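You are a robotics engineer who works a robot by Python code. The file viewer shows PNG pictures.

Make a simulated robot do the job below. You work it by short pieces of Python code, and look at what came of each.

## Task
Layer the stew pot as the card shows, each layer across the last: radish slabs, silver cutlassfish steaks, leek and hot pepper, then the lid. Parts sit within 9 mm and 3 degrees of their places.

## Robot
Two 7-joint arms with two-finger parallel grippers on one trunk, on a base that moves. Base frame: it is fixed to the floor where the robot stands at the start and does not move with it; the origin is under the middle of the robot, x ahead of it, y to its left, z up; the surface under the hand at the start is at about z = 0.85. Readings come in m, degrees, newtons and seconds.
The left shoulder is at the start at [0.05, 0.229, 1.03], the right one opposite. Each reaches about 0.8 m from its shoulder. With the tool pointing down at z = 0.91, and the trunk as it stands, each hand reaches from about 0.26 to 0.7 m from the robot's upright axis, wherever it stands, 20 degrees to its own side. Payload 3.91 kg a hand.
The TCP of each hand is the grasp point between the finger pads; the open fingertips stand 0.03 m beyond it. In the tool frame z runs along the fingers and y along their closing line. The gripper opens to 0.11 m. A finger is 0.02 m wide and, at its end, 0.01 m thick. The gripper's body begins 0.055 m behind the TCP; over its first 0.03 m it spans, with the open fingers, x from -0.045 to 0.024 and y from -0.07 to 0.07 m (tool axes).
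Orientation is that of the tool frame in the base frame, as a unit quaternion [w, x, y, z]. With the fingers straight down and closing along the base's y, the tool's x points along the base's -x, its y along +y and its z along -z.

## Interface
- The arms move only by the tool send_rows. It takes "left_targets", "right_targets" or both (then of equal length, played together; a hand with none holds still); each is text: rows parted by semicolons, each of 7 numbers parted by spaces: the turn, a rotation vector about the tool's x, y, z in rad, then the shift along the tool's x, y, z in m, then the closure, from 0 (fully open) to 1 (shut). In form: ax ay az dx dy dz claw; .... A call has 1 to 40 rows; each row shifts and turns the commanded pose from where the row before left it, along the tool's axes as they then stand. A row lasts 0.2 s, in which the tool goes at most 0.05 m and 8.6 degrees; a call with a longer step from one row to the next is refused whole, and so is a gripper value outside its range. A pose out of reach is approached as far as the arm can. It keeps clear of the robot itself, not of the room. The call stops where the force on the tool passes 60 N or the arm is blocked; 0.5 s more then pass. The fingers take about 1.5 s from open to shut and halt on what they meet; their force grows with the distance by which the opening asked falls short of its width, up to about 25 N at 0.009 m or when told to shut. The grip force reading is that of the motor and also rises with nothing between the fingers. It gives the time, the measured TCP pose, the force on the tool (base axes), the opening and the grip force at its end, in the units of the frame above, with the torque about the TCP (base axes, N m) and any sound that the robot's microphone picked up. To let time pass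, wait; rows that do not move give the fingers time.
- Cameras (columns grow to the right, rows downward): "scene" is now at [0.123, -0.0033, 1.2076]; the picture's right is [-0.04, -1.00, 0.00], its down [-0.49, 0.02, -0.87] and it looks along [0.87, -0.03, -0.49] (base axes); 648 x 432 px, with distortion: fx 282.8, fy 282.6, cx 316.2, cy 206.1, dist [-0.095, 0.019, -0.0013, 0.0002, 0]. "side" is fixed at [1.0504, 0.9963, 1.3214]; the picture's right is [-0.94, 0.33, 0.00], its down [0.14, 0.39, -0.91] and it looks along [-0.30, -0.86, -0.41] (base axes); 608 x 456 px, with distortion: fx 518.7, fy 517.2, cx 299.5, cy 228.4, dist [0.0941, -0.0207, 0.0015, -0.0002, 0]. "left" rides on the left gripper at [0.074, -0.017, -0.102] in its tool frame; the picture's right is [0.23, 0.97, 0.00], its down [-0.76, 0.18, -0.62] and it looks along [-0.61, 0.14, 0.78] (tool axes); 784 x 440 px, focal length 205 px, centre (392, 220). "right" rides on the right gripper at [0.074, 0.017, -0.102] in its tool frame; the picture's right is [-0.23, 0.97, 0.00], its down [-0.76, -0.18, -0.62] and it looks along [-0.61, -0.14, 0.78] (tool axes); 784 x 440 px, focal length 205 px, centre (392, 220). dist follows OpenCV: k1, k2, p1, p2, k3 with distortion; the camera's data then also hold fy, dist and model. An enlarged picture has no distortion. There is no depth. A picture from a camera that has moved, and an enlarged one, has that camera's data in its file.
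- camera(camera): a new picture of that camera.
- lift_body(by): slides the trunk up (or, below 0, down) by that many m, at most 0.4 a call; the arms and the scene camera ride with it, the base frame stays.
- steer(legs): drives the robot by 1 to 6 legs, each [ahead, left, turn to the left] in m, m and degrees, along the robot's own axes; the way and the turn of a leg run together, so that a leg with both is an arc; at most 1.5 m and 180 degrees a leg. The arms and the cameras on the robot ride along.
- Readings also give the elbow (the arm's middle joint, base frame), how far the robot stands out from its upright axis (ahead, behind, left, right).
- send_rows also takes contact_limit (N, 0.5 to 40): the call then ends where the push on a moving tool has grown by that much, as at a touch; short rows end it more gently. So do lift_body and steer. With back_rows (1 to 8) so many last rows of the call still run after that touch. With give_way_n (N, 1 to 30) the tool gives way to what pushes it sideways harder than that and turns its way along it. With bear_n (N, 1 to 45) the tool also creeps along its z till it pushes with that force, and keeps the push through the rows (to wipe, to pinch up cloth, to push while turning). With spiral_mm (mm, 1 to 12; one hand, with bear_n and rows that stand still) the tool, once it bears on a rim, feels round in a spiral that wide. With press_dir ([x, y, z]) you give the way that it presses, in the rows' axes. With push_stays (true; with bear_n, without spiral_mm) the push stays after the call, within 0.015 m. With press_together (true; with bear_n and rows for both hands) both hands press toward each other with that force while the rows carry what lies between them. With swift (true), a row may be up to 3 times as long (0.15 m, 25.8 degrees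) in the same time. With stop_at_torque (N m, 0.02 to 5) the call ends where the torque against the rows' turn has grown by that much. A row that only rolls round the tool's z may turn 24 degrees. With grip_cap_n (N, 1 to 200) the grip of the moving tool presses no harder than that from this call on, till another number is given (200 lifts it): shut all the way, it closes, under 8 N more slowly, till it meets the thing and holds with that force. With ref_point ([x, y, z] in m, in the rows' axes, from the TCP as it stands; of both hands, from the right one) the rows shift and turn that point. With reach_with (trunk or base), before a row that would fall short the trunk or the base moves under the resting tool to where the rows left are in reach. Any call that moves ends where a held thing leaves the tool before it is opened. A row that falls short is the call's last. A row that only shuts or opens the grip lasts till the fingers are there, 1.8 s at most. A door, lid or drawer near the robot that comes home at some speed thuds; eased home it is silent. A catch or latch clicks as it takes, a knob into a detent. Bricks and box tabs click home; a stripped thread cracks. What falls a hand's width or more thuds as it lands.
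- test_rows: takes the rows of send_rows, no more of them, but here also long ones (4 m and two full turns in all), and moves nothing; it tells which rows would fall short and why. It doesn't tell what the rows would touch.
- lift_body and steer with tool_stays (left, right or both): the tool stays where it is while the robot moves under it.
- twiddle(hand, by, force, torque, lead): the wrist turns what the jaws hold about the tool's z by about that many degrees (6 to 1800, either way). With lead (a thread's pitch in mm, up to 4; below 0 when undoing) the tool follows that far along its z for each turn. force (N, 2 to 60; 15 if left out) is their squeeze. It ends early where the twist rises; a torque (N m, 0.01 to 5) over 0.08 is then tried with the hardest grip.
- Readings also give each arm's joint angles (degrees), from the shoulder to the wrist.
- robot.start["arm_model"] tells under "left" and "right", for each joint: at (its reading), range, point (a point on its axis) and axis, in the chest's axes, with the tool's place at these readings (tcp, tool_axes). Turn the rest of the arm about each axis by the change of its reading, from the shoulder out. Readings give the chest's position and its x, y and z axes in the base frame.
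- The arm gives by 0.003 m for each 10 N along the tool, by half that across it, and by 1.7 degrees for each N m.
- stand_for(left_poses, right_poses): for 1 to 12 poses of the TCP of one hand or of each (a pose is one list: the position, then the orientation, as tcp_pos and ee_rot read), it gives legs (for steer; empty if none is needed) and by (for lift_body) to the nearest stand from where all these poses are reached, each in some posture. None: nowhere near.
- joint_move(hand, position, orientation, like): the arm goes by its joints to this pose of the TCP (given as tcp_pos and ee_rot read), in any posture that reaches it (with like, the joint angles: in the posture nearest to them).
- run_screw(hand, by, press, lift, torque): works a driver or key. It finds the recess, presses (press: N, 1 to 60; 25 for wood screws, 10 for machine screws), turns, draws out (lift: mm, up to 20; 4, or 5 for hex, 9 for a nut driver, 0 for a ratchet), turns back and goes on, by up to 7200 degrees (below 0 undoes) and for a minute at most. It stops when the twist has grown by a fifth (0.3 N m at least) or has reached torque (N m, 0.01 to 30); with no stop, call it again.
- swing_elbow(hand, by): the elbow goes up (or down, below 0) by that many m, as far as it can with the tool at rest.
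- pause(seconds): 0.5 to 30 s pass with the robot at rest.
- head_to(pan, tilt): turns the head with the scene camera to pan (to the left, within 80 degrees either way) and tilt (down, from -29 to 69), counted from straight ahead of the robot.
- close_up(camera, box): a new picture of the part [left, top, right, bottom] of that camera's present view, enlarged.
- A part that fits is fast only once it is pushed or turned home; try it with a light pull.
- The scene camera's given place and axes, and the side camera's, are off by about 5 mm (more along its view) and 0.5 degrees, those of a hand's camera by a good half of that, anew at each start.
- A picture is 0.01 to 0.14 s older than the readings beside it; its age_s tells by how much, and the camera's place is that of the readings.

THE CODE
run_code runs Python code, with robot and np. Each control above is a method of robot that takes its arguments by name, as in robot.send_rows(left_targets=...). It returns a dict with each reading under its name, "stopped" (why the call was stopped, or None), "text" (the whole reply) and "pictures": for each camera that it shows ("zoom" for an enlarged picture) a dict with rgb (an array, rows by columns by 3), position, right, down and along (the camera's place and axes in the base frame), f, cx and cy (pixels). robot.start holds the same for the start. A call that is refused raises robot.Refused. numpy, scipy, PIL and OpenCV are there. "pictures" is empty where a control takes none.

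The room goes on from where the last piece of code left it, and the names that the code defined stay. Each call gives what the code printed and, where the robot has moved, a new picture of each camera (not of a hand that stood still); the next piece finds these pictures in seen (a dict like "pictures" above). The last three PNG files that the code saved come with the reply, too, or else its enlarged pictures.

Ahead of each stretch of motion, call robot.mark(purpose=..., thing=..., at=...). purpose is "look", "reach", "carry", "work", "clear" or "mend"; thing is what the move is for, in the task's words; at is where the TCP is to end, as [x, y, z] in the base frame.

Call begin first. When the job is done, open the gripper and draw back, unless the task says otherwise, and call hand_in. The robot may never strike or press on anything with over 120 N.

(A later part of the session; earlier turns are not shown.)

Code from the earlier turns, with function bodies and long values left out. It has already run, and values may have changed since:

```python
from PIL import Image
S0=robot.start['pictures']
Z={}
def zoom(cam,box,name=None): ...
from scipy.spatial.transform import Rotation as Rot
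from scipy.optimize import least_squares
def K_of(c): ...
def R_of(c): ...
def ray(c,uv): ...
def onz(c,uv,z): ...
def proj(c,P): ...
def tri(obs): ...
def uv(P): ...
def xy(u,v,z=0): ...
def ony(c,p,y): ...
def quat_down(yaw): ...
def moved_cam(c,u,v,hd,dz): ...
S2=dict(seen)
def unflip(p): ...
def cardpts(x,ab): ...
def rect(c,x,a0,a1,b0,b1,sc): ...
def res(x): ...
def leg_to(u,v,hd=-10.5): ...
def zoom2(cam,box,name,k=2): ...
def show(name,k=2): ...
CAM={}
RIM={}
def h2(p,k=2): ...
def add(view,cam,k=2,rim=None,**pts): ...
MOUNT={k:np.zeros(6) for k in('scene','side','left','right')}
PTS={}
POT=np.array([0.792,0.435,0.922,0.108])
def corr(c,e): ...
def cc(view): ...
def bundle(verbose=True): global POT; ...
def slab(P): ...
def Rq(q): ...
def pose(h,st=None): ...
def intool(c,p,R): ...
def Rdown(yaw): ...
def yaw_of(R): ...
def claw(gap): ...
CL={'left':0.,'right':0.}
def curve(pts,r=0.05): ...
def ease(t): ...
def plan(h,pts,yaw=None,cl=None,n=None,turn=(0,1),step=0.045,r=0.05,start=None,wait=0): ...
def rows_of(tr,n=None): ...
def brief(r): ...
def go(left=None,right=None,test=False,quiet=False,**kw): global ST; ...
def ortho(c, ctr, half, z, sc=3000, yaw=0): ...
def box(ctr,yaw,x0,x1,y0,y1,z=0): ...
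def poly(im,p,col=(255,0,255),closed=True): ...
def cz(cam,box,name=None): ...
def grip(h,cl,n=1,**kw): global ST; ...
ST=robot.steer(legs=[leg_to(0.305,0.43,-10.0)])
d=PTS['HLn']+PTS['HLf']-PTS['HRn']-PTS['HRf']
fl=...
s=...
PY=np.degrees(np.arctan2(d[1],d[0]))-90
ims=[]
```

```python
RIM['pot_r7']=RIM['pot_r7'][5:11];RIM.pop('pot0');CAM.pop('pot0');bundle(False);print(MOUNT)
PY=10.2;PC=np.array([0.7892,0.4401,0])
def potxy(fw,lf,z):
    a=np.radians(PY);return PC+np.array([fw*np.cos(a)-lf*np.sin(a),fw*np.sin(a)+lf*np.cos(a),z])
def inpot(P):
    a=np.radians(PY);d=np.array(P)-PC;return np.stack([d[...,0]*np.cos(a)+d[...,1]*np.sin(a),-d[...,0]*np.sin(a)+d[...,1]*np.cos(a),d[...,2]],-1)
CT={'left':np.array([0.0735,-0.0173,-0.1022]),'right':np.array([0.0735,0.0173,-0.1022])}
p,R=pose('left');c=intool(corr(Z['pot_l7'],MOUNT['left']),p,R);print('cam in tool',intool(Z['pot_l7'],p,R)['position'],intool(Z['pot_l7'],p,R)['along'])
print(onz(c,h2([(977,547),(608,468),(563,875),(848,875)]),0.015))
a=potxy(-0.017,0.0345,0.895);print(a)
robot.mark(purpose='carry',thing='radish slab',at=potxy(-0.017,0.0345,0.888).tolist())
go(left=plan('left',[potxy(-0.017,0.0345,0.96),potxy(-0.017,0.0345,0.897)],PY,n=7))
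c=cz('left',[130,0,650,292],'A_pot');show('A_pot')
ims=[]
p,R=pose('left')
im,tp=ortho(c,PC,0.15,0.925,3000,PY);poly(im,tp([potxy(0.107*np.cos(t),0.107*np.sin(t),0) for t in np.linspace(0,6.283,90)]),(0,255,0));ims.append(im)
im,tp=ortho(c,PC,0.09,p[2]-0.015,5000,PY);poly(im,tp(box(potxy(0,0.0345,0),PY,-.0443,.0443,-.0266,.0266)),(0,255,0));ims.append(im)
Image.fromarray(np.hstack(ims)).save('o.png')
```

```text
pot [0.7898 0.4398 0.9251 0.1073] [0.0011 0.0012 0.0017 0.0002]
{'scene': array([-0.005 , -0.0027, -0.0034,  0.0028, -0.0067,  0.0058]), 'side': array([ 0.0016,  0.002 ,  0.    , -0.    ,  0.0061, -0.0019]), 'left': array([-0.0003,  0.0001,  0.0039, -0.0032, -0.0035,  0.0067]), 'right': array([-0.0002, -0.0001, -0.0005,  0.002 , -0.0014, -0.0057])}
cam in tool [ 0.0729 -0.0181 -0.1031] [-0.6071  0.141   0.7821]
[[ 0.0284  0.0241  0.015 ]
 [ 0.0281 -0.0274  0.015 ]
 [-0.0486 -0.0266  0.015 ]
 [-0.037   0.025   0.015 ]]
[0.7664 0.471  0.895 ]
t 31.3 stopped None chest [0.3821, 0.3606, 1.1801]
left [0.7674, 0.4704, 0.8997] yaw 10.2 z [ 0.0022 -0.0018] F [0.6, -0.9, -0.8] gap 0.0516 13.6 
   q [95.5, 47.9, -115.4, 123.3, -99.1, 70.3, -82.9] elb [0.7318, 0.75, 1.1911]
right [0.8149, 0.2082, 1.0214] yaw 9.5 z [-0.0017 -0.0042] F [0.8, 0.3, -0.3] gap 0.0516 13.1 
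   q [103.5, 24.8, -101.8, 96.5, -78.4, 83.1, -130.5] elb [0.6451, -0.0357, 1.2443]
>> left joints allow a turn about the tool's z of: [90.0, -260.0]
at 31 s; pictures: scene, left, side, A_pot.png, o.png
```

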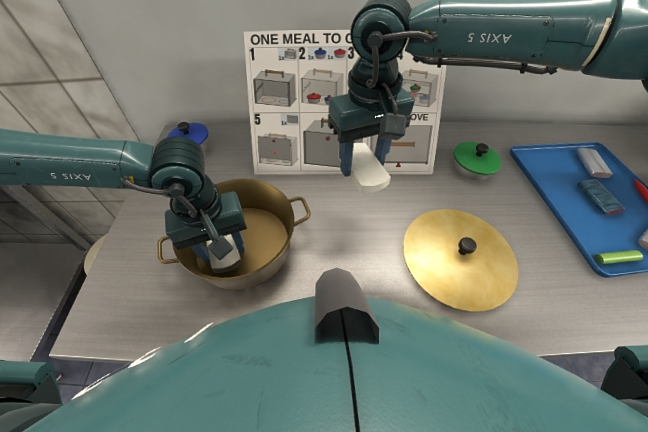

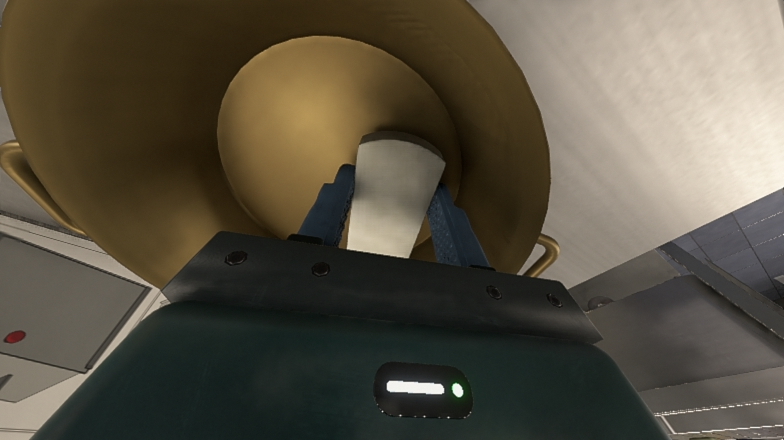

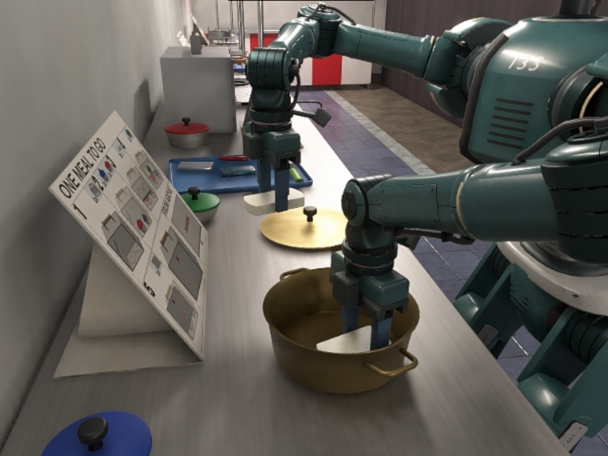

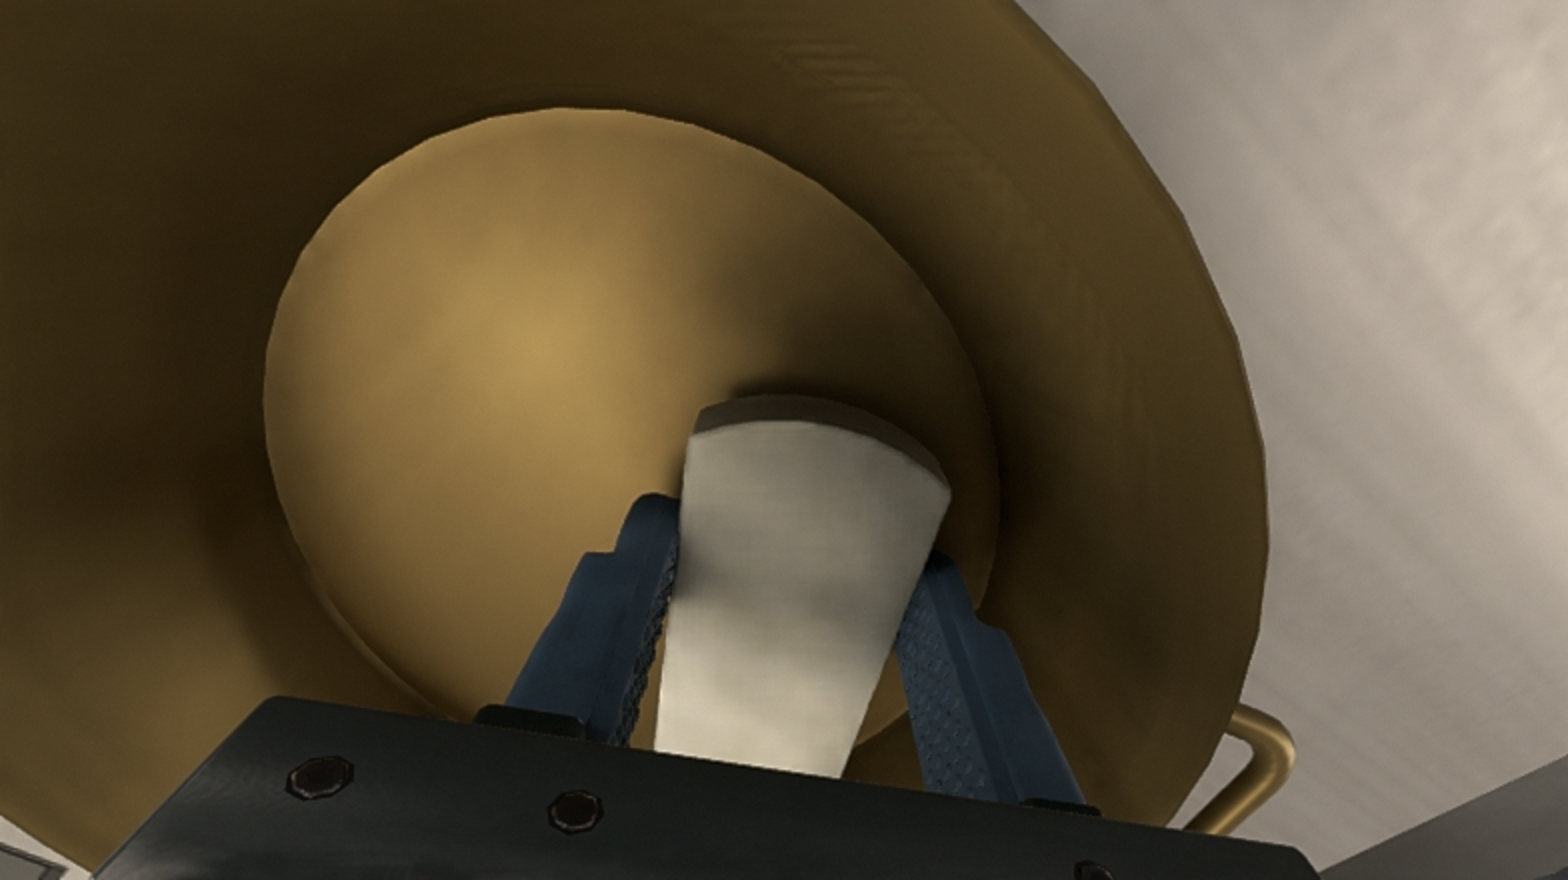

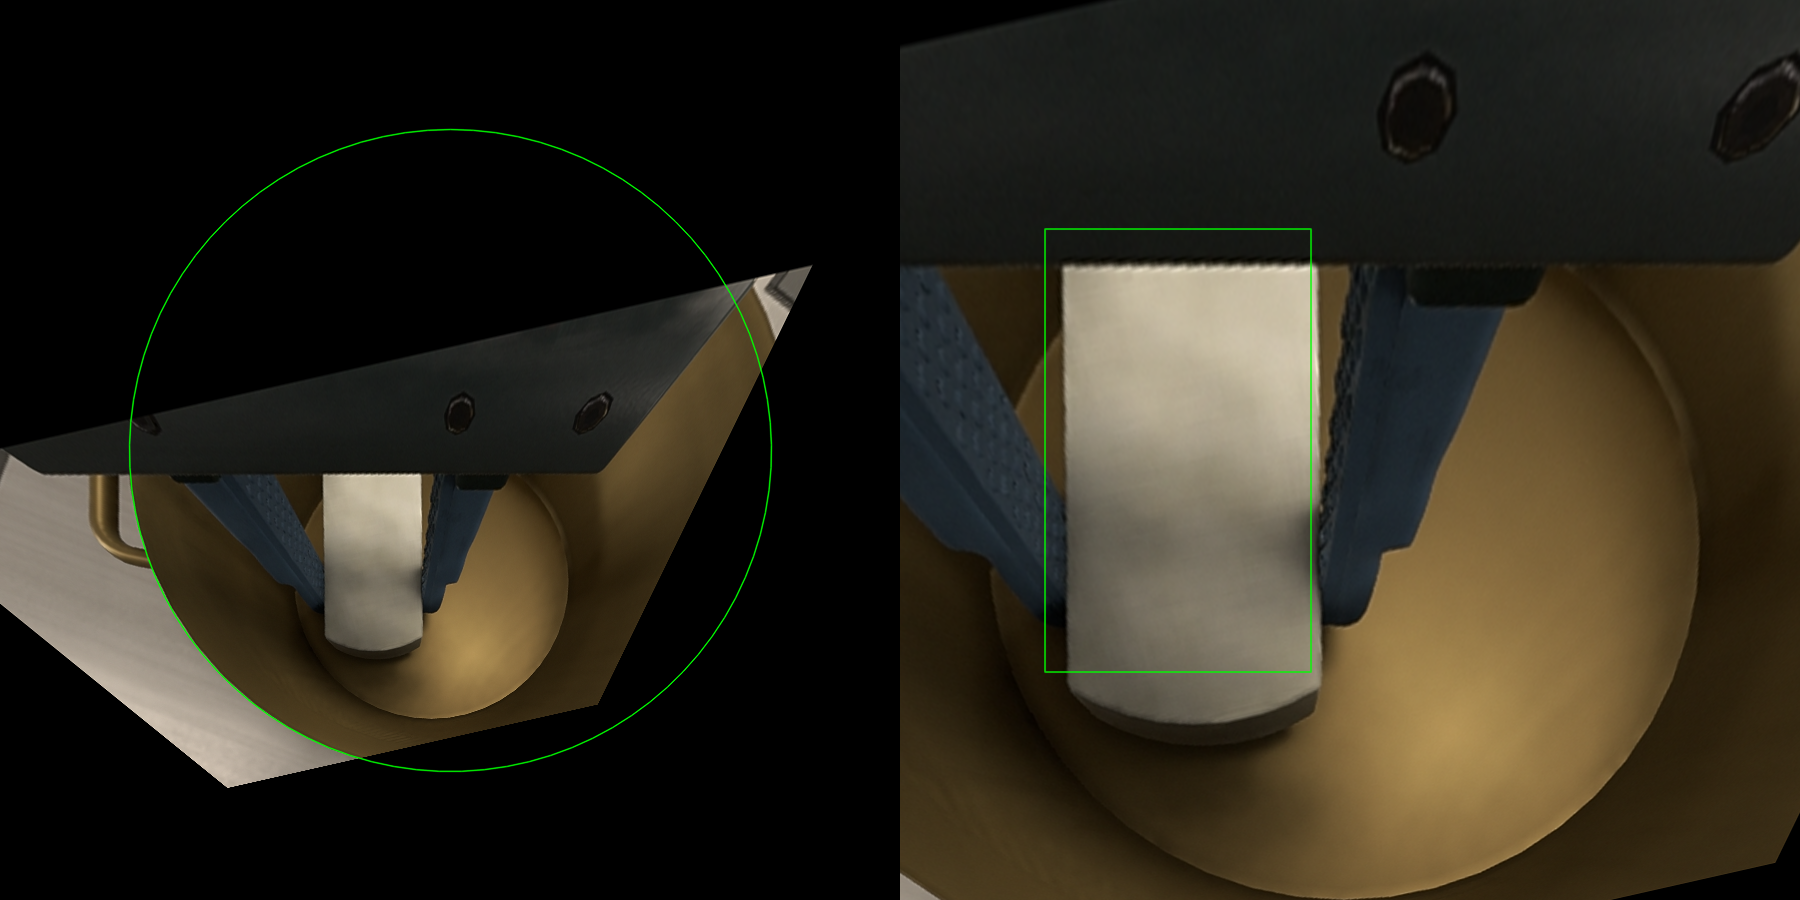

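```python
def circ(c,pts,Rr,z0):
    s=least_squares(lambda x:np.linalg.norm(onz(c,pts,x[2])[:,:2]-x[:2],axis=1)-Rr,[PC[0],PC[1],z0]);return s.x,s.fun.std().round(5)
fp=h2([(264,400),(280,300),(335,205),(430,141),(560,108),(700,127),(820,184),(920,277),(980,390),(999,500),(985,590),(290,530)])
print('floor',circ(c,fp,0.0883,0.855))
cf=corr(seen['left'],MOUNT['left'])
print('rim',circ(cf,[(12,10),(1,60),(18,140),(88,234),(150,282),(470,3),(520,68),(549,160),(543,225),(525,270)],0.1072,0.925))
sp=h2([(950,492),(691,437),(655,750),(841,777)])
for zz in(0.884,0.881,0.878):print(zz,inpot(onz(c,sp,zz))[:,:2].ravel())
p,R=pose('left');print(intool(Z['A_pot'],p,R)['position'],inpot(p))
c=cz('side',[285,290,425,395],'A_pot_s');show('A_pot_s')
c=cz('scene',[150,170,320,295],'A_pot_h');show('A_pot_h')
```

```text
floor (array([0.7878, 0.4377, 0.8572]), np.float64(0.00017))
rim (array([0.7898, 0.439 , 0.9273]), np.float64(0.00076))
0.884 [-0.0474  0.0562 -0.0469  0.0063  0.0375  0.007   0.037   0.0581]
0.881 [-0.0464  0.0573 -0.0458  0.006   0.0408  0.0068  0.0404  0.0592]
0.878 [-0.0453  0.0584 -0.0447  0.0058  0.0441  0.0065  0.0437  0.0604]
[ 0.0749 -0.0187 -0.1009] [-0.0161  0.0337  0.8997]
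at 31 s; pictures: A_pot_s.png, A_pot_h.png
```

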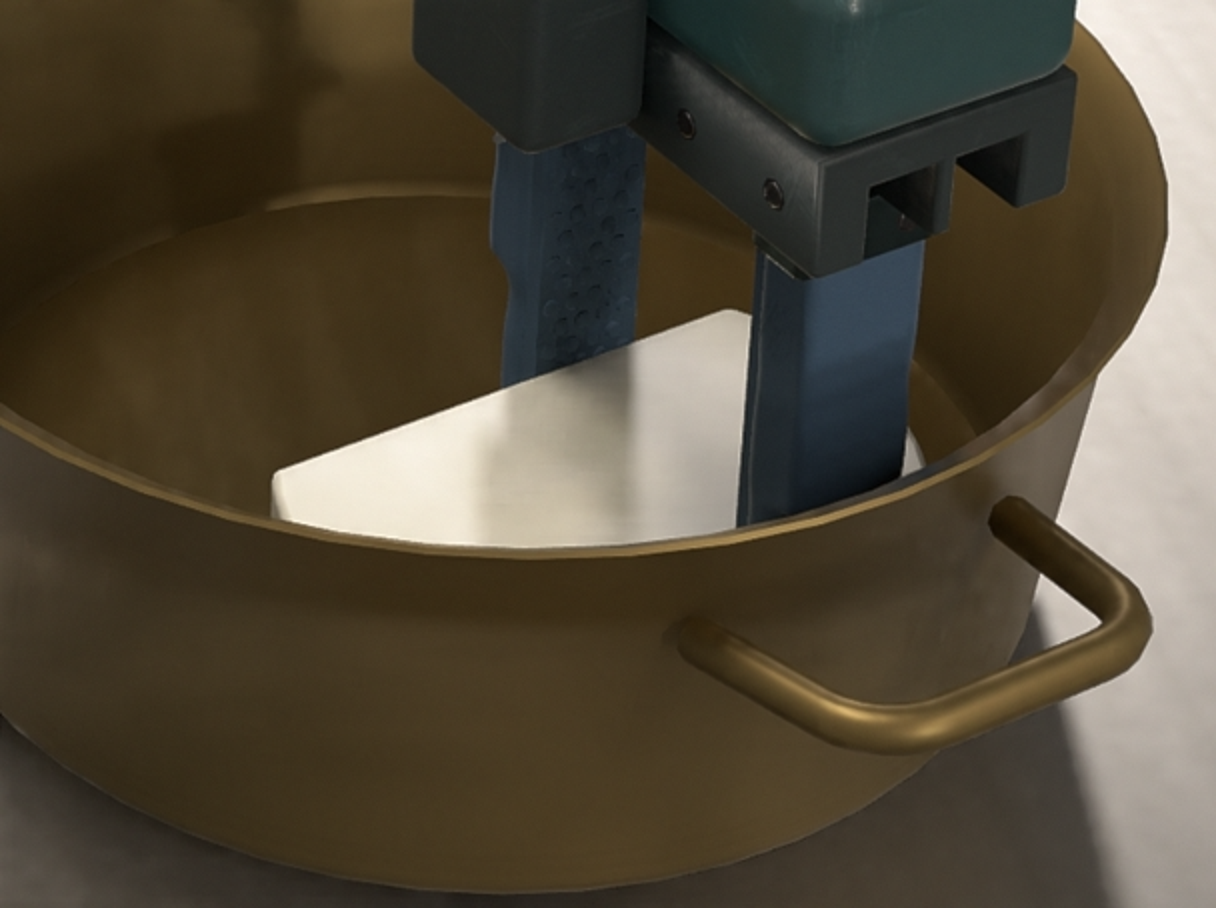

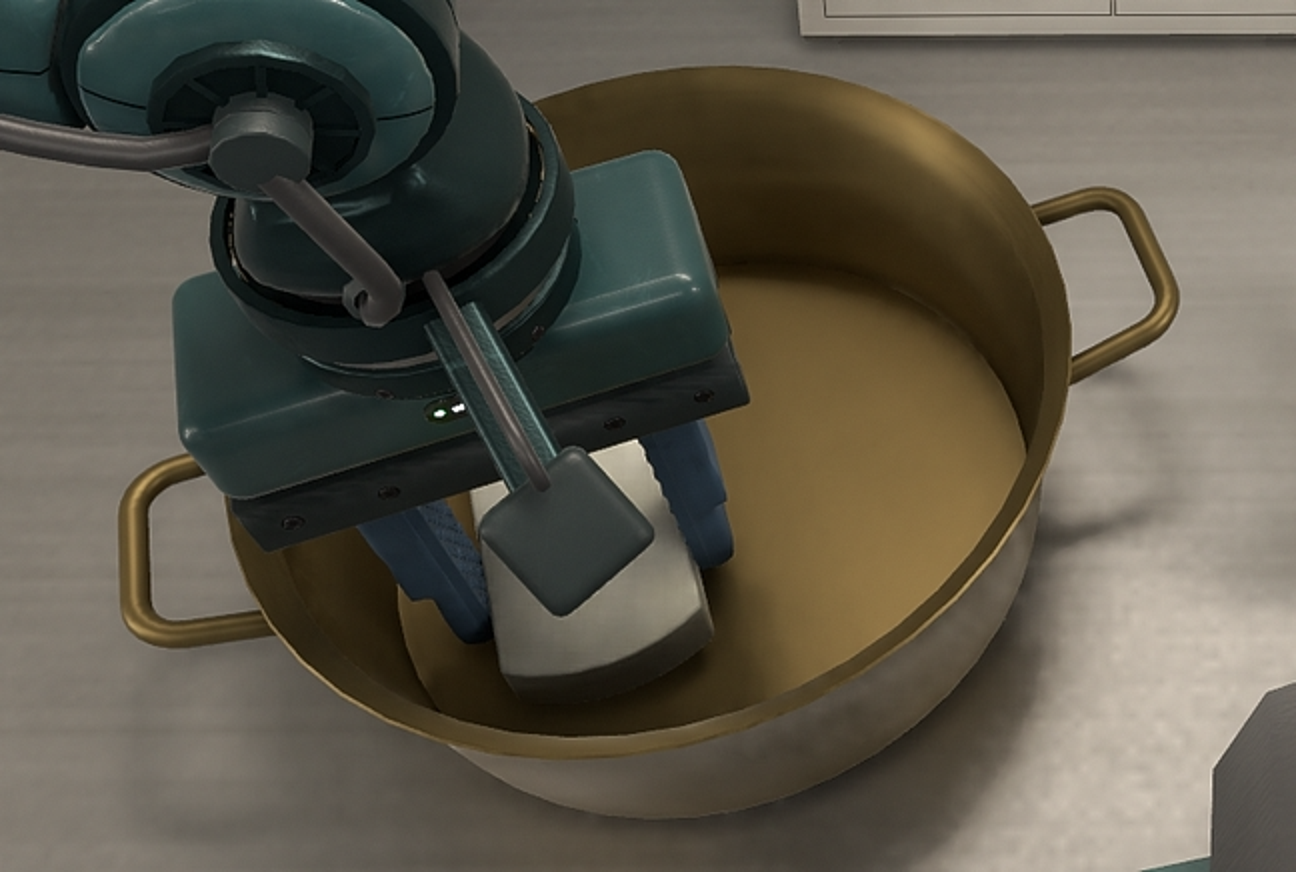

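```python
def setdown(h,dfw,dlf,yaw,first,rest,step=0.0015,lim=2.5):
    p,R=pose(h);d=potxy(dfw,dlf,-first)-PC;R1=Rdown(yaw);rv=(R1*R.inv()).as_rotvec()
    tr=[(p,R,CL[h]),(p+d*0.55,Rot.from_rotvec(rv*0.55)*R,CL[h]),(p+d,R1,CL[h])]
    for i in range(1,int(round(rest/step))+1):tr.append((p+d-[0,0,step*i],R1,CL[h]))
    return go(**{h:tr},contact_limit=lim)
r=setdown('left',0,0,9.7,0.004,0.012)
```

```text
t 33.3 stopped stopped in row 7 (left hand): the force on the tool changed by as much as was asked; the commanded pose now lies on the row's line, as far along as the tool got chest [0.382, 0.3607, 1.1801]
left [0.7675, 0.4687, 0.8875] yaw 9.5 z [-0.0043  0.0037] F [-0.5, 0.0, -0.5] gap 0.0516 13.8 
   q [94.2, 47.5, -115.9, 122.3, -99.9, 69.4, -83.7] elb [0.7318, 0.7475, 1.1882]
right [0.8148, 0.2082, 1.0214] yaw 9.5 z [-0.0017 -0.0042] F [-1.2, 0.2, -1.5] gap 0.0516 12.9 
   q [103.5, 24.8, -101.8, 96.5, -78.4, 83.1, -130.5] elb [0.6447, -0.037, 1.243]
>> left joints allow a turn about the tool's z of: [90.0, -260.0]
>> stopped in row 7 (left hand): the force on the tool changed by as much as was asked; the commanded pose now lies on the row's line, as far along as the tool got
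at 33 s; pictures: scene, left, side
```

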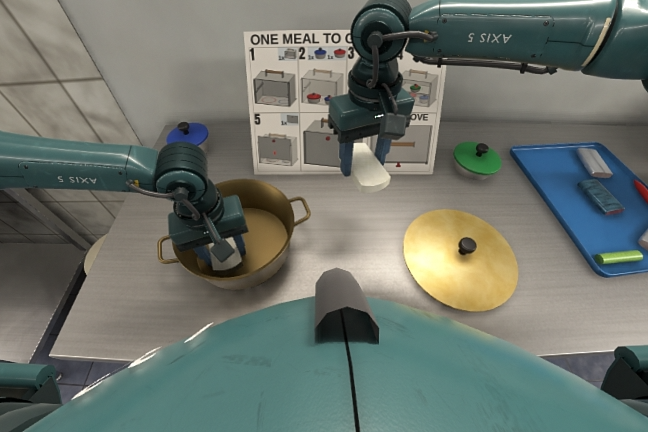

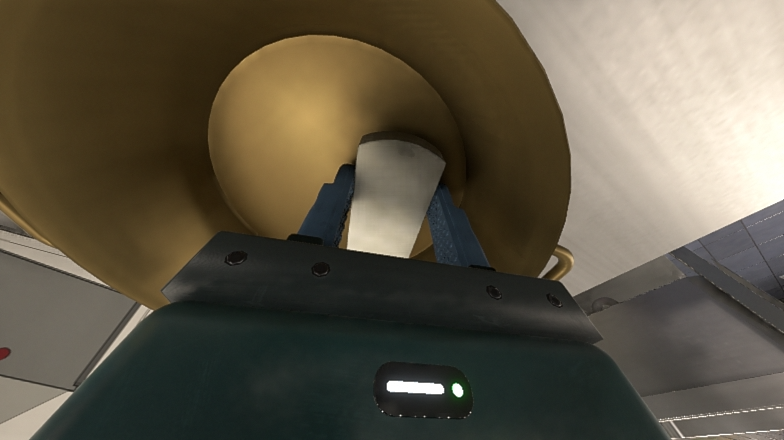

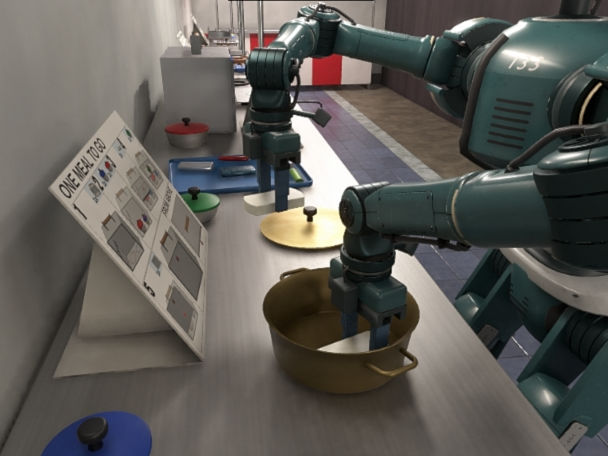

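```python
robot.mark(purpose='clear',thing='radish slab',at=potxy(0,0.17,1.04).tolist())
grip('left',claw(0.062))
robot.mark(purpose='carry',thing='second radish slab',at=potxy(0.001,-0.0345,0.888).tolist())
p,_=pose('left')
tl=plan('left',[(p[0],p[1],1.01),potxy(0,0.17,1.04)],21.6,turn=(0.4,1),r=0.05,n=11)
tl=[(a,b,(0.0 if a[2]>0.975 else c)) for a,b,c in tl]
tr_=plan('right',[potxy(0.001,-0.0345,1.01)],PY,wait=4,n=9)
print(min(np.linalg.norm((a[0]-b[0])[:2]) for a,b in zip(tl+[tl[-1]]*5,tr_)))
go(tl,tr_)
c=cz('right',[190,0,630,247],'pot_r8');show('pot_r8')
```

```text
t 33.8 stopped None chest [0.3821, 0.3607, 1.1801]
left [0.7675, 0.4687, 0.8874] yaw 9.5 z [-0.0043  0.0037] F [0.1, 0.0, 0.1] gap 0.0614 0.1 
   q [94.2, 47.5, -115.9, 122.3, -99.9, 69.4, -83.7] elb [0.7318, 0.7475, 1.1882]
right [0.8149, 0.2082, 1.0214] yaw 9.5 z [-0.0017 -0.0042] F [0.5, 0.4, -0.8] gap 0.0516 12.7 
   q [103.5, 24.8, -101.8, 96.5, -78.4, 83.1, -130.5] elb [0.6447, -0.037, 1.243]
>> left joints allow a turn about the tool's z of: [90.0, -260.0]
0.2045024449731592
t 36.7 stopped None chest [0.3815, 0.3604, 1.1794]
left [0.7575, 0.6104, 1.042] yaw 21.8 z [0.0016 0.0023] F [-0.4, 0.3, 0.1] gap 0.1098 0.0 
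   q [114.0, 80.6, -103.9, 130.9, -80.8, 94.8, -97.3] elb [0.5929, 0.8589, 1.2033]
right [0.7954, 0.4064, 1.0087] yaw 9.9 z [-0.0022  0.0018] F [0.3, 1.0, -0.7] gap 0.0516 13.4 
   q [101.3, -6.9, -99.0, 79.4, -76.8, 82.0, -116.2] elb [0.6947, 0.1243, 1.2346]
>> left joints allow a turn about the tool's z of: [70.0, -270.0]
>> right joints allow a turn about the tool's z of: [300.0, -50.0]
at 37 s; pictures: scene, right, left, side, pot_r8.png
```

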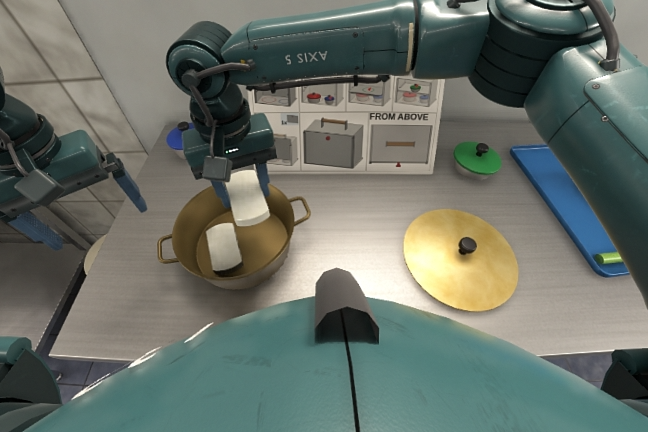

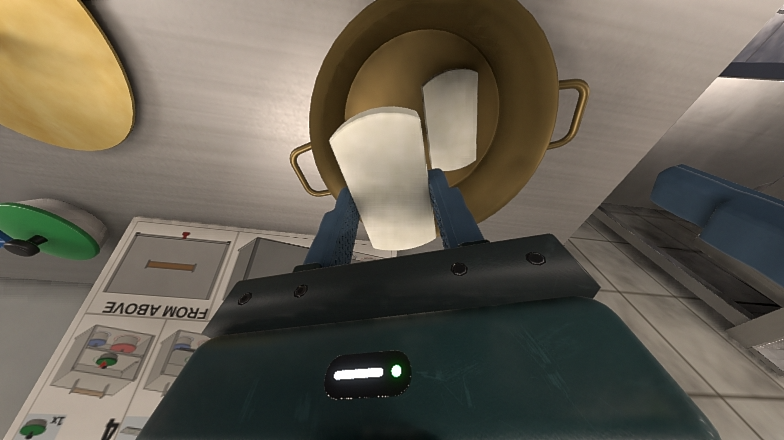

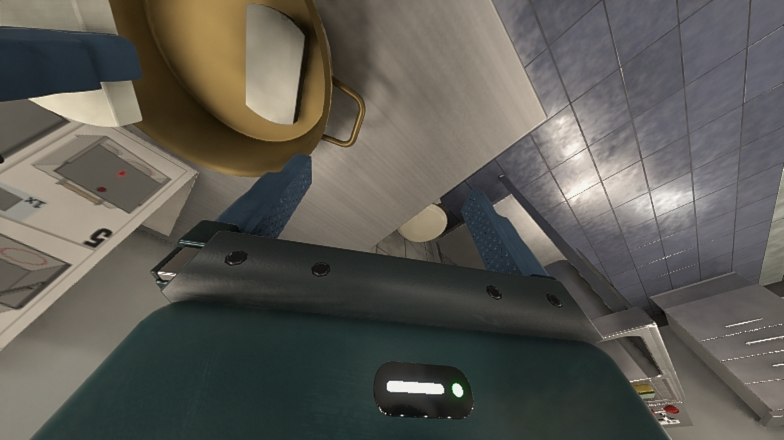

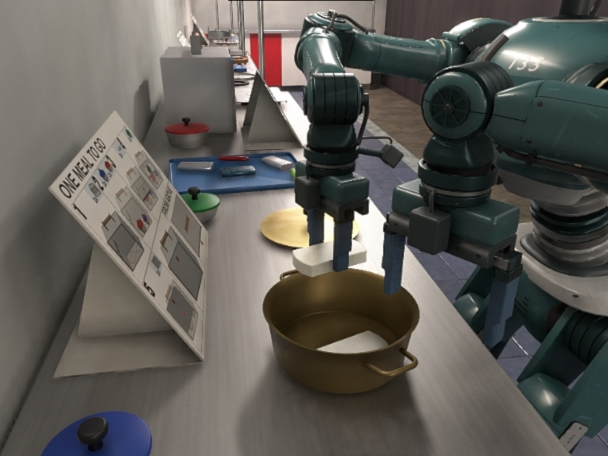

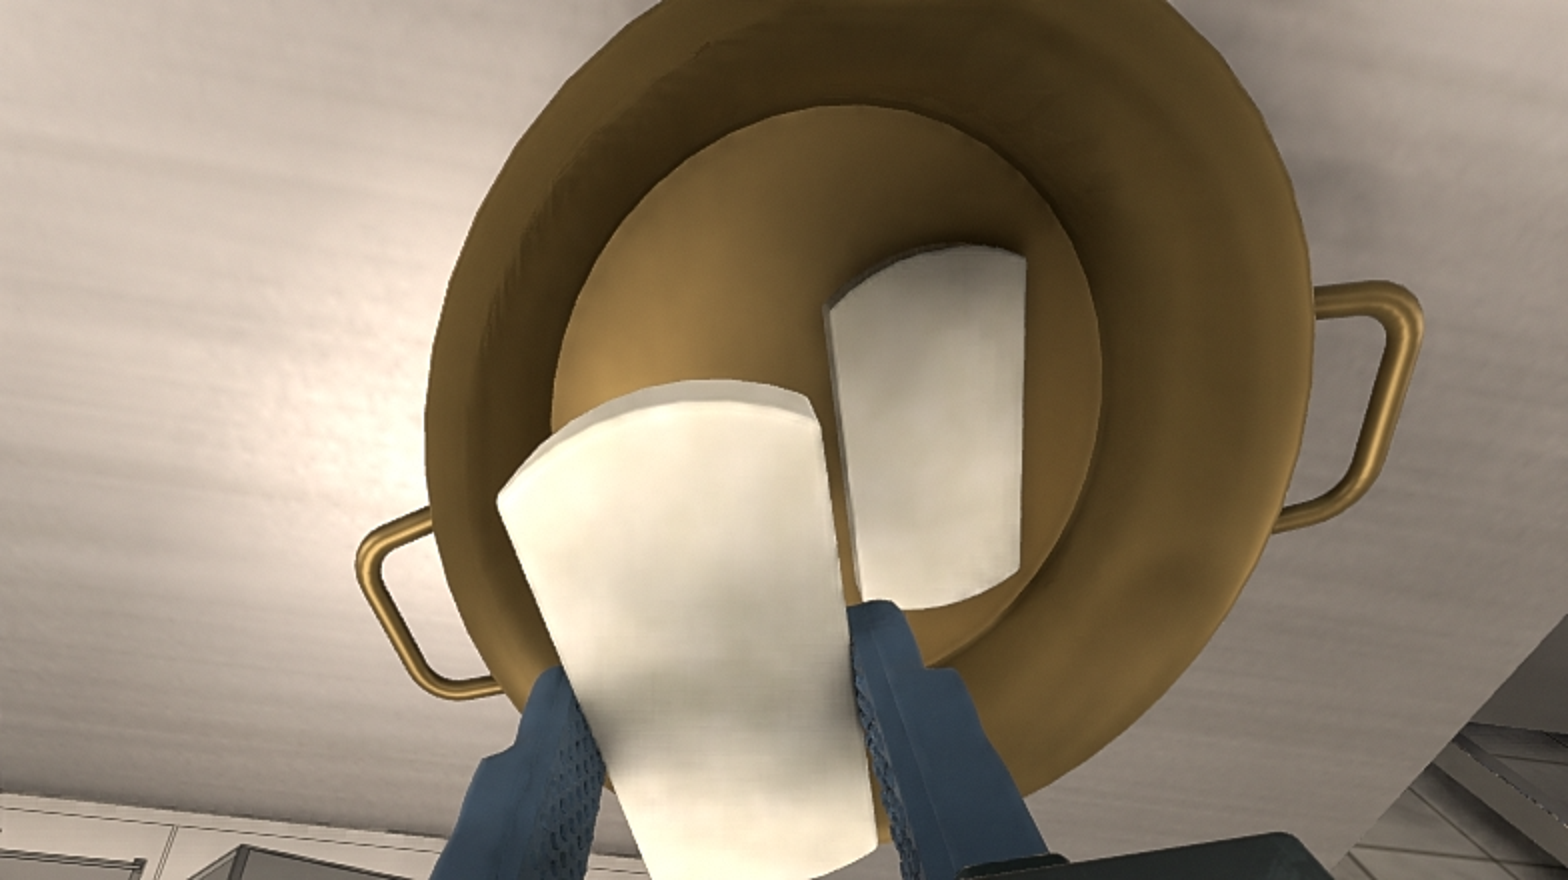

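```python
rp=[(425,440),(445,295),(510,155),(620,35),(1215,50),(1290,180),(1314,330),(1283,505),(1200,652),(1080,762),(460,620)]
print('rim',circ(c,h2(rp),0.1072,0.925))
print('floor',circ(c,h2([(552,420),(590,275),(690,157),(850,105),(980,141),(1070,240),(1102,380),(1075,510),(1000,620)]),0.0883,0.855))
H=onz(c,h2([(370,552),(437,684),(1399,305),(1350,493)]),0.911);d=H[2]+H[3]-H[0]-H[1];print('H',H.mean(0),np.degrees(np.arctan2(d[1],d[0]))-90)
sp=[(1027,260),(829,310),(864,602),(1021,570)]
print(slab(inpot(onz(c,h2(sp),0.873))))
p,R=pose('right');print(intool(Z['pot_r8'],p,R)['position']);print(onz(intool(c,p,R),h2([(821,425),(497,502),(878,845),(650,878)]),0.016))
add('pot_r8','right',rim=rp,HRn=(370,552),HRf=(437,684),HLn=(1399,305),HLf=(1350,493));bundle(False)
d=PTS['HLn']+PTS['HLf']-PTS['HRn']-PTS['HRf'];print('yaw',np.degrees(np.arctan2(d[1],d[0]))-90,MOUNT)
```

```text
rim (array([0.7905, 0.4406, 0.9256]), np.float64(0.00035))
floor (array([0.7898, 0.4401, 0.8597]), np.float64(0.00036))
H [0.7898 0.441  0.911 ] 9.962399763133078
(array([-0.0004,  0.0337,  0.873 ]), 0.08, np.float64(0.088), np.float64(0.053))
[ 0.0738  0.0184 -0.1036]
[[ 0.0453  0.0265  0.016 ]
 [ 0.0455 -0.0258  0.016 ]
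 [-0.0434  0.027   0.016 ]
 [-0.0425 -0.0259  0.016 ]]
pot [0.7899 0.4402 0.9251 0.1073] [0.001  0.0011 0.0017 0.0002]
yaw 10.35866181709683 {'scene': array([-0.0052, -0.0028, -0.0037,  0.0024, -0.0066,  0.0062]), 'side': array([ 0.0014,  0.0021, -0.0007, -0.0001,  0.0063, -0.0019]), 'left': array([-0.0001,  0.0003,  0.004 , -0.003 , -0.0037,  0.0075]), 'right': array([-0.0003, -0.0004, -0.0006,  0.0014, -0.001 , -0.0062])}
at 37 s; pictures: none, as the robot has not moved
```

```python
PC=np.array([0.7898,0.4403,0]);PY=10.2
go(right=plan('right',[potxy(0.001,-0.035,0.906)],PY,n=6))
c=cz('right',[230,20,630,245],'B_pot');show('B_pot')
p,R=pose('right');print(inpot(p),intool(Z['B_pot'],p,R)['position'])
```

```text
t 38.4 stopped None chest [0.3814, 0.3602, 1.1795]
left [0.7574, 0.6103, 1.042] yaw 21.8 z [0.0016 0.0023] F [-0.4, 0.4, -1.1] gap 0.1098 0.0 
   q [114.0, 80.6, -104.0, 130.9, -80.8, 94.8, -97.3] elb [0.5929, 0.8589, 1.2033]
right [0.7983, 0.4062, 0.9053] yaw 10.4 z [ 0.0022 -0.0018] F [-0.1, 0.9, -2.1] gap 0.0516 13.3 
   q [91.1, -8.9, -107.3, 76.7, -85.0, 73.3, -116.5] elb [0.7, 0.1328, 1.1778]
>> right joints allow a turn about the tool's z of: [290.0, -50.0]
[ 0.0023 -0.0351  0.9053] [ 0.0743  0.0176 -0.102 ]
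at 38 s; pictures: scene, right, side, B_pot.png
```

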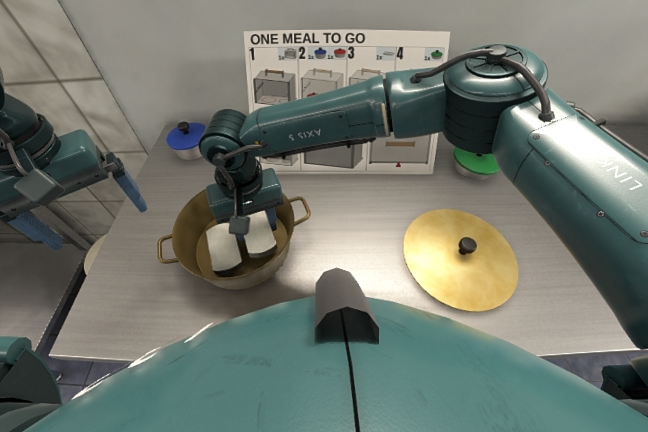

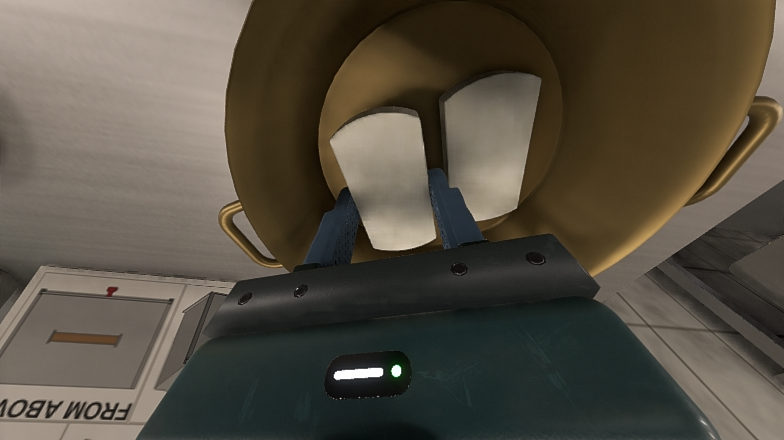

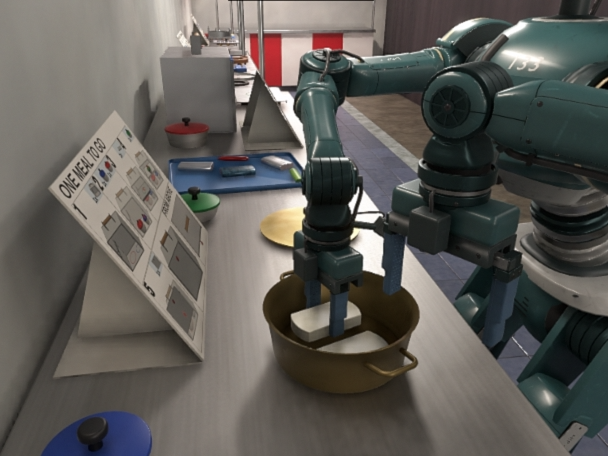

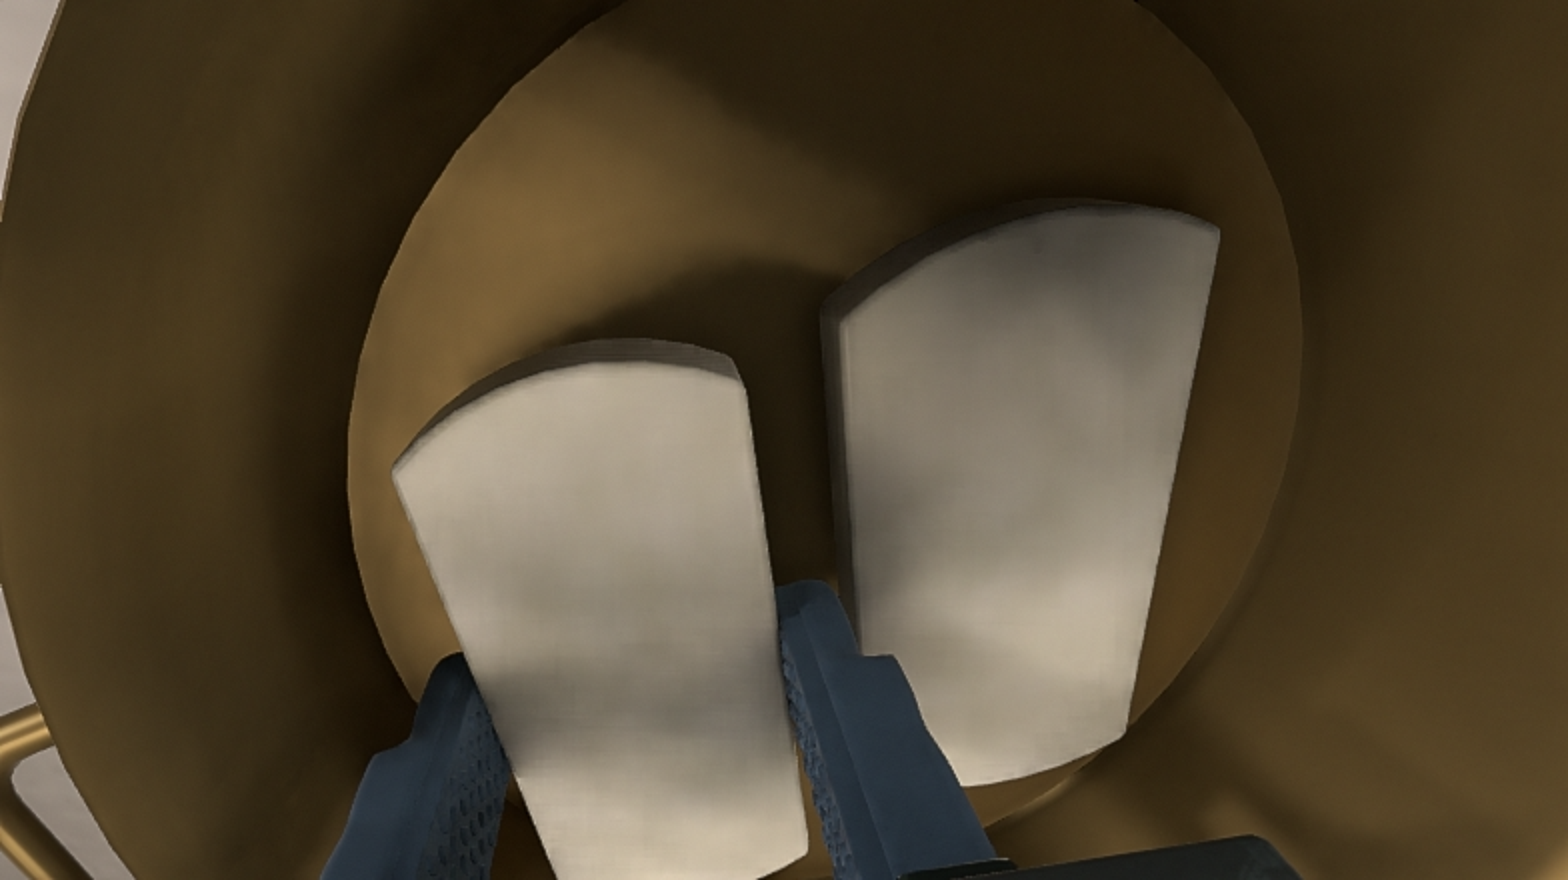

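```python
print('A',inpot(onz(c,h2([(1221,232),(838,322),(861,645),(1126,736)]),0.873)))
print('B',inpot(onz(c,h2([(745,384),(391,471),(808,850),(555,876)]),0.8875)))
print('finger',inpot(onz(c,h2([(834,590)]),0.876)))
```

```text
A [[-0.0457  0.058   0.873 ]
 [-0.0462  0.0059  0.873 ]
 [ 0.0086  0.0066  0.873 ]
 [ 0.0415  0.0582  0.873 ]]
B [[-0.0444 -0.0096  0.8875]
 [-0.044  -0.0616  0.8875]
 [ 0.0454 -0.0089  0.8875]
 [ 0.0416 -0.0616  0.8875]]
finger [-0.0053  0.0019  0.876 ]
at 38 s; pictures: none, as the robot has not moved
```

```python
r=setdown('right',-0.001,0,10.2,0.011,0.012)
c=cz('right',[230,20,630,245],'B_pot2');show('B_pot2')
```

```text
t 40.6 stopped stopped in row 9 (right hand): the force on the tool changed by as much as was asked; the commanded pose now lies on the row's line, as far along as the tool got chest [0.3814, 0.3602, 1.1795]
left [0.7574, 0.6103, 1.0419] yaw 21.8 z [0.0016 0.0023] F [-0.3, 1.6, 0.6] gap 0.1098 0.1 
   q [114.0, 80.6, -104.0, 130.9, -80.9, 94.8, -97.3] elb [0.5929, 0.8589, 1.2033]
right [0.7976, 0.4043, 0.8872] yaw 10.4 z [ 0.0024 -0.0038] F [0.5, -0.2, 0.2] gap 0.0516 13.4 
   q [89.3, -9.2, -108.6, 76.0, -86.2, 72.0, -116.5] elb [0.7003, 0.1384, 1.1704]
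>> right joints allow a turn about the tool's z of: [290.0, -50.0]
>> stopped in row 9 (right hand): the force on the tool changed by as much as was asked; the commanded pose now lies on the row's line, as far along as the tool got
at 41 s; pictures: scene, right, side, B_pot2.png
```

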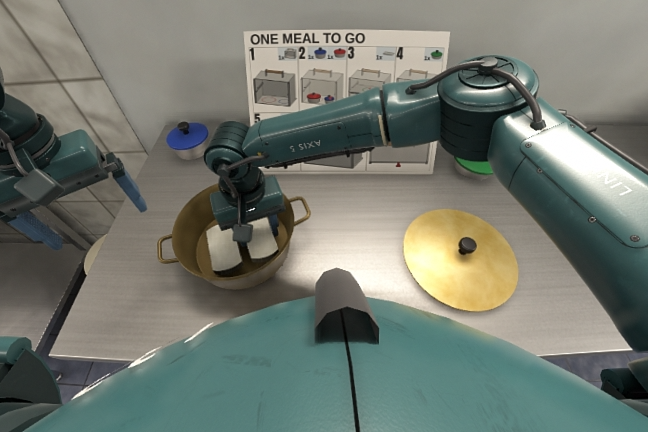

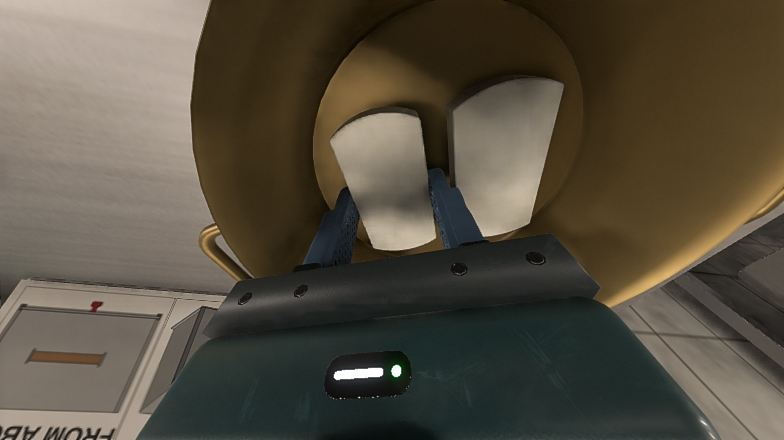

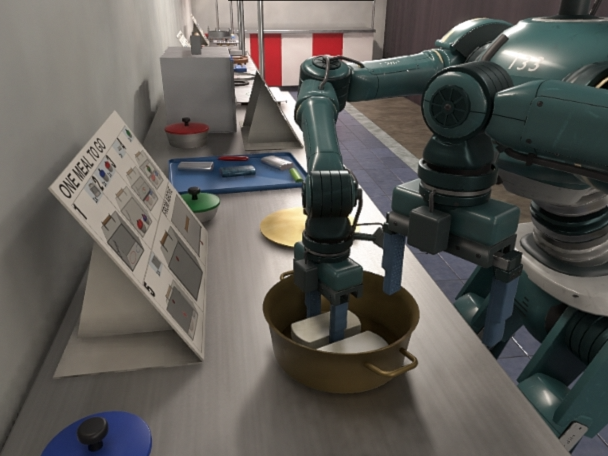

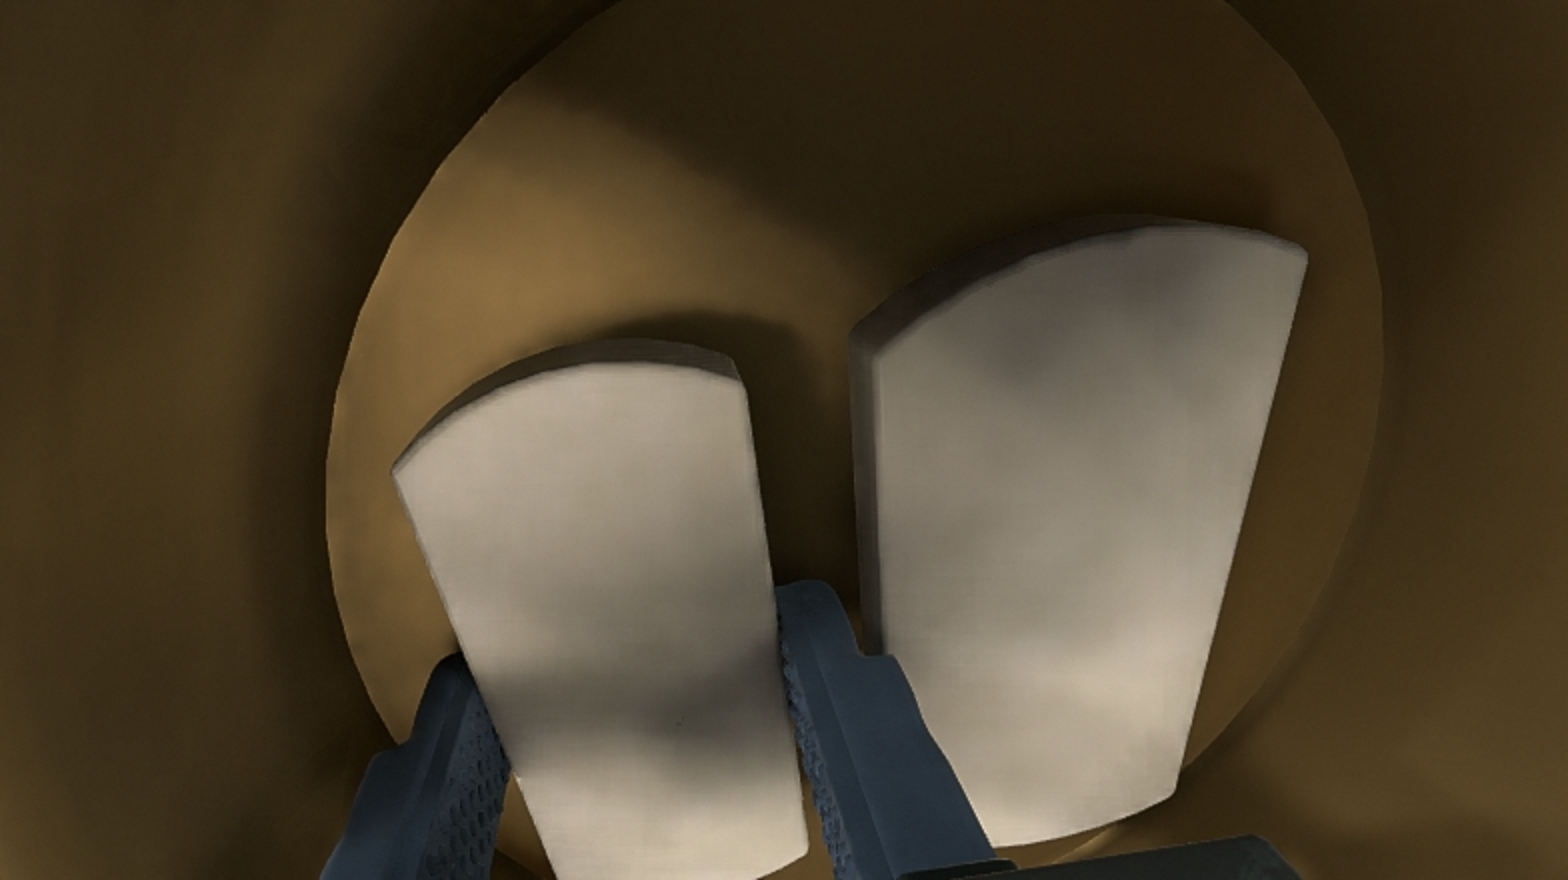

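```python
robot.mark(purpose='clear',thing='second radish slab',at=xy(0.85,0.135,1.12).tolist())
grip('right',claw(0.057))
p,_=pose('right')
tr_=plan('right',[(p[0],p[1],1.03),xy(0.85,0.135,1.12)],-109.2,turn=(0.2,1),r=0.06)
tr_=[(a,b,(claw(0.106) if a[2]>0.975 else c)) for a,b,c in tr_]
tl=plan('left',[xy(0.68,0.42,1.04)],21.6,wait=14,n=len(tr_)-15)
print(len(tr_),min(np.linalg.norm((a[0]-b[0])[:2]) for a,b in zip(tl,tr_)),[(round(a[2],3),round(yaw_of(b))) for a,b,_ in tr_[:14]])
go(tl,tr_,test=True)
```

```text
t 41.2 stopped None chest [0.3814, 0.3603, 1.1795]
left [0.7575, 0.6103, 1.042] yaw 21.8 z [0.0016 0.0023] F [0.5, 0.5, 0.8] gap 0.1098 0.0 
   q [114.0, 80.6, -104.0, 130.9, -80.8, 94.8, -97.3] elb [0.5929, 0.8589, 1.2033]
right [0.7975, 0.4044, 0.8872] yaw 10.4 z [ 0.0024 -0.0038] F [0.3, -1.2, 0.3] gap 0.0568 0.0 
   q [89.3, -9.2, -108.6, 76.0, -86.2, 72.0, -116.5] elb [0.7003, 0.1384, 1.1704]
>> right joints allow a turn about the tool's z of: [290.0, -50.0]
30 0.20974939809210416 [(np.float64(0.887), 10), (np.float64(0.889), 10), (np.float64(0.894), 10), (np.float64(0.902), 10), (np.float64(0.913), 10), (np.float64(0.928), 10), (np.float64(0.945), 10), (np.float64(0.965), 10), (np.float64(0.987), 8), (np.float64(1.01), 5), (np.float64(1.029), 1), (np.float64(1.041), -4), (np.float64(1.047), -9), (np.float64(1.053), -16)]
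29 every row is in reach
at 41 s; pictures: scene, right, side
```

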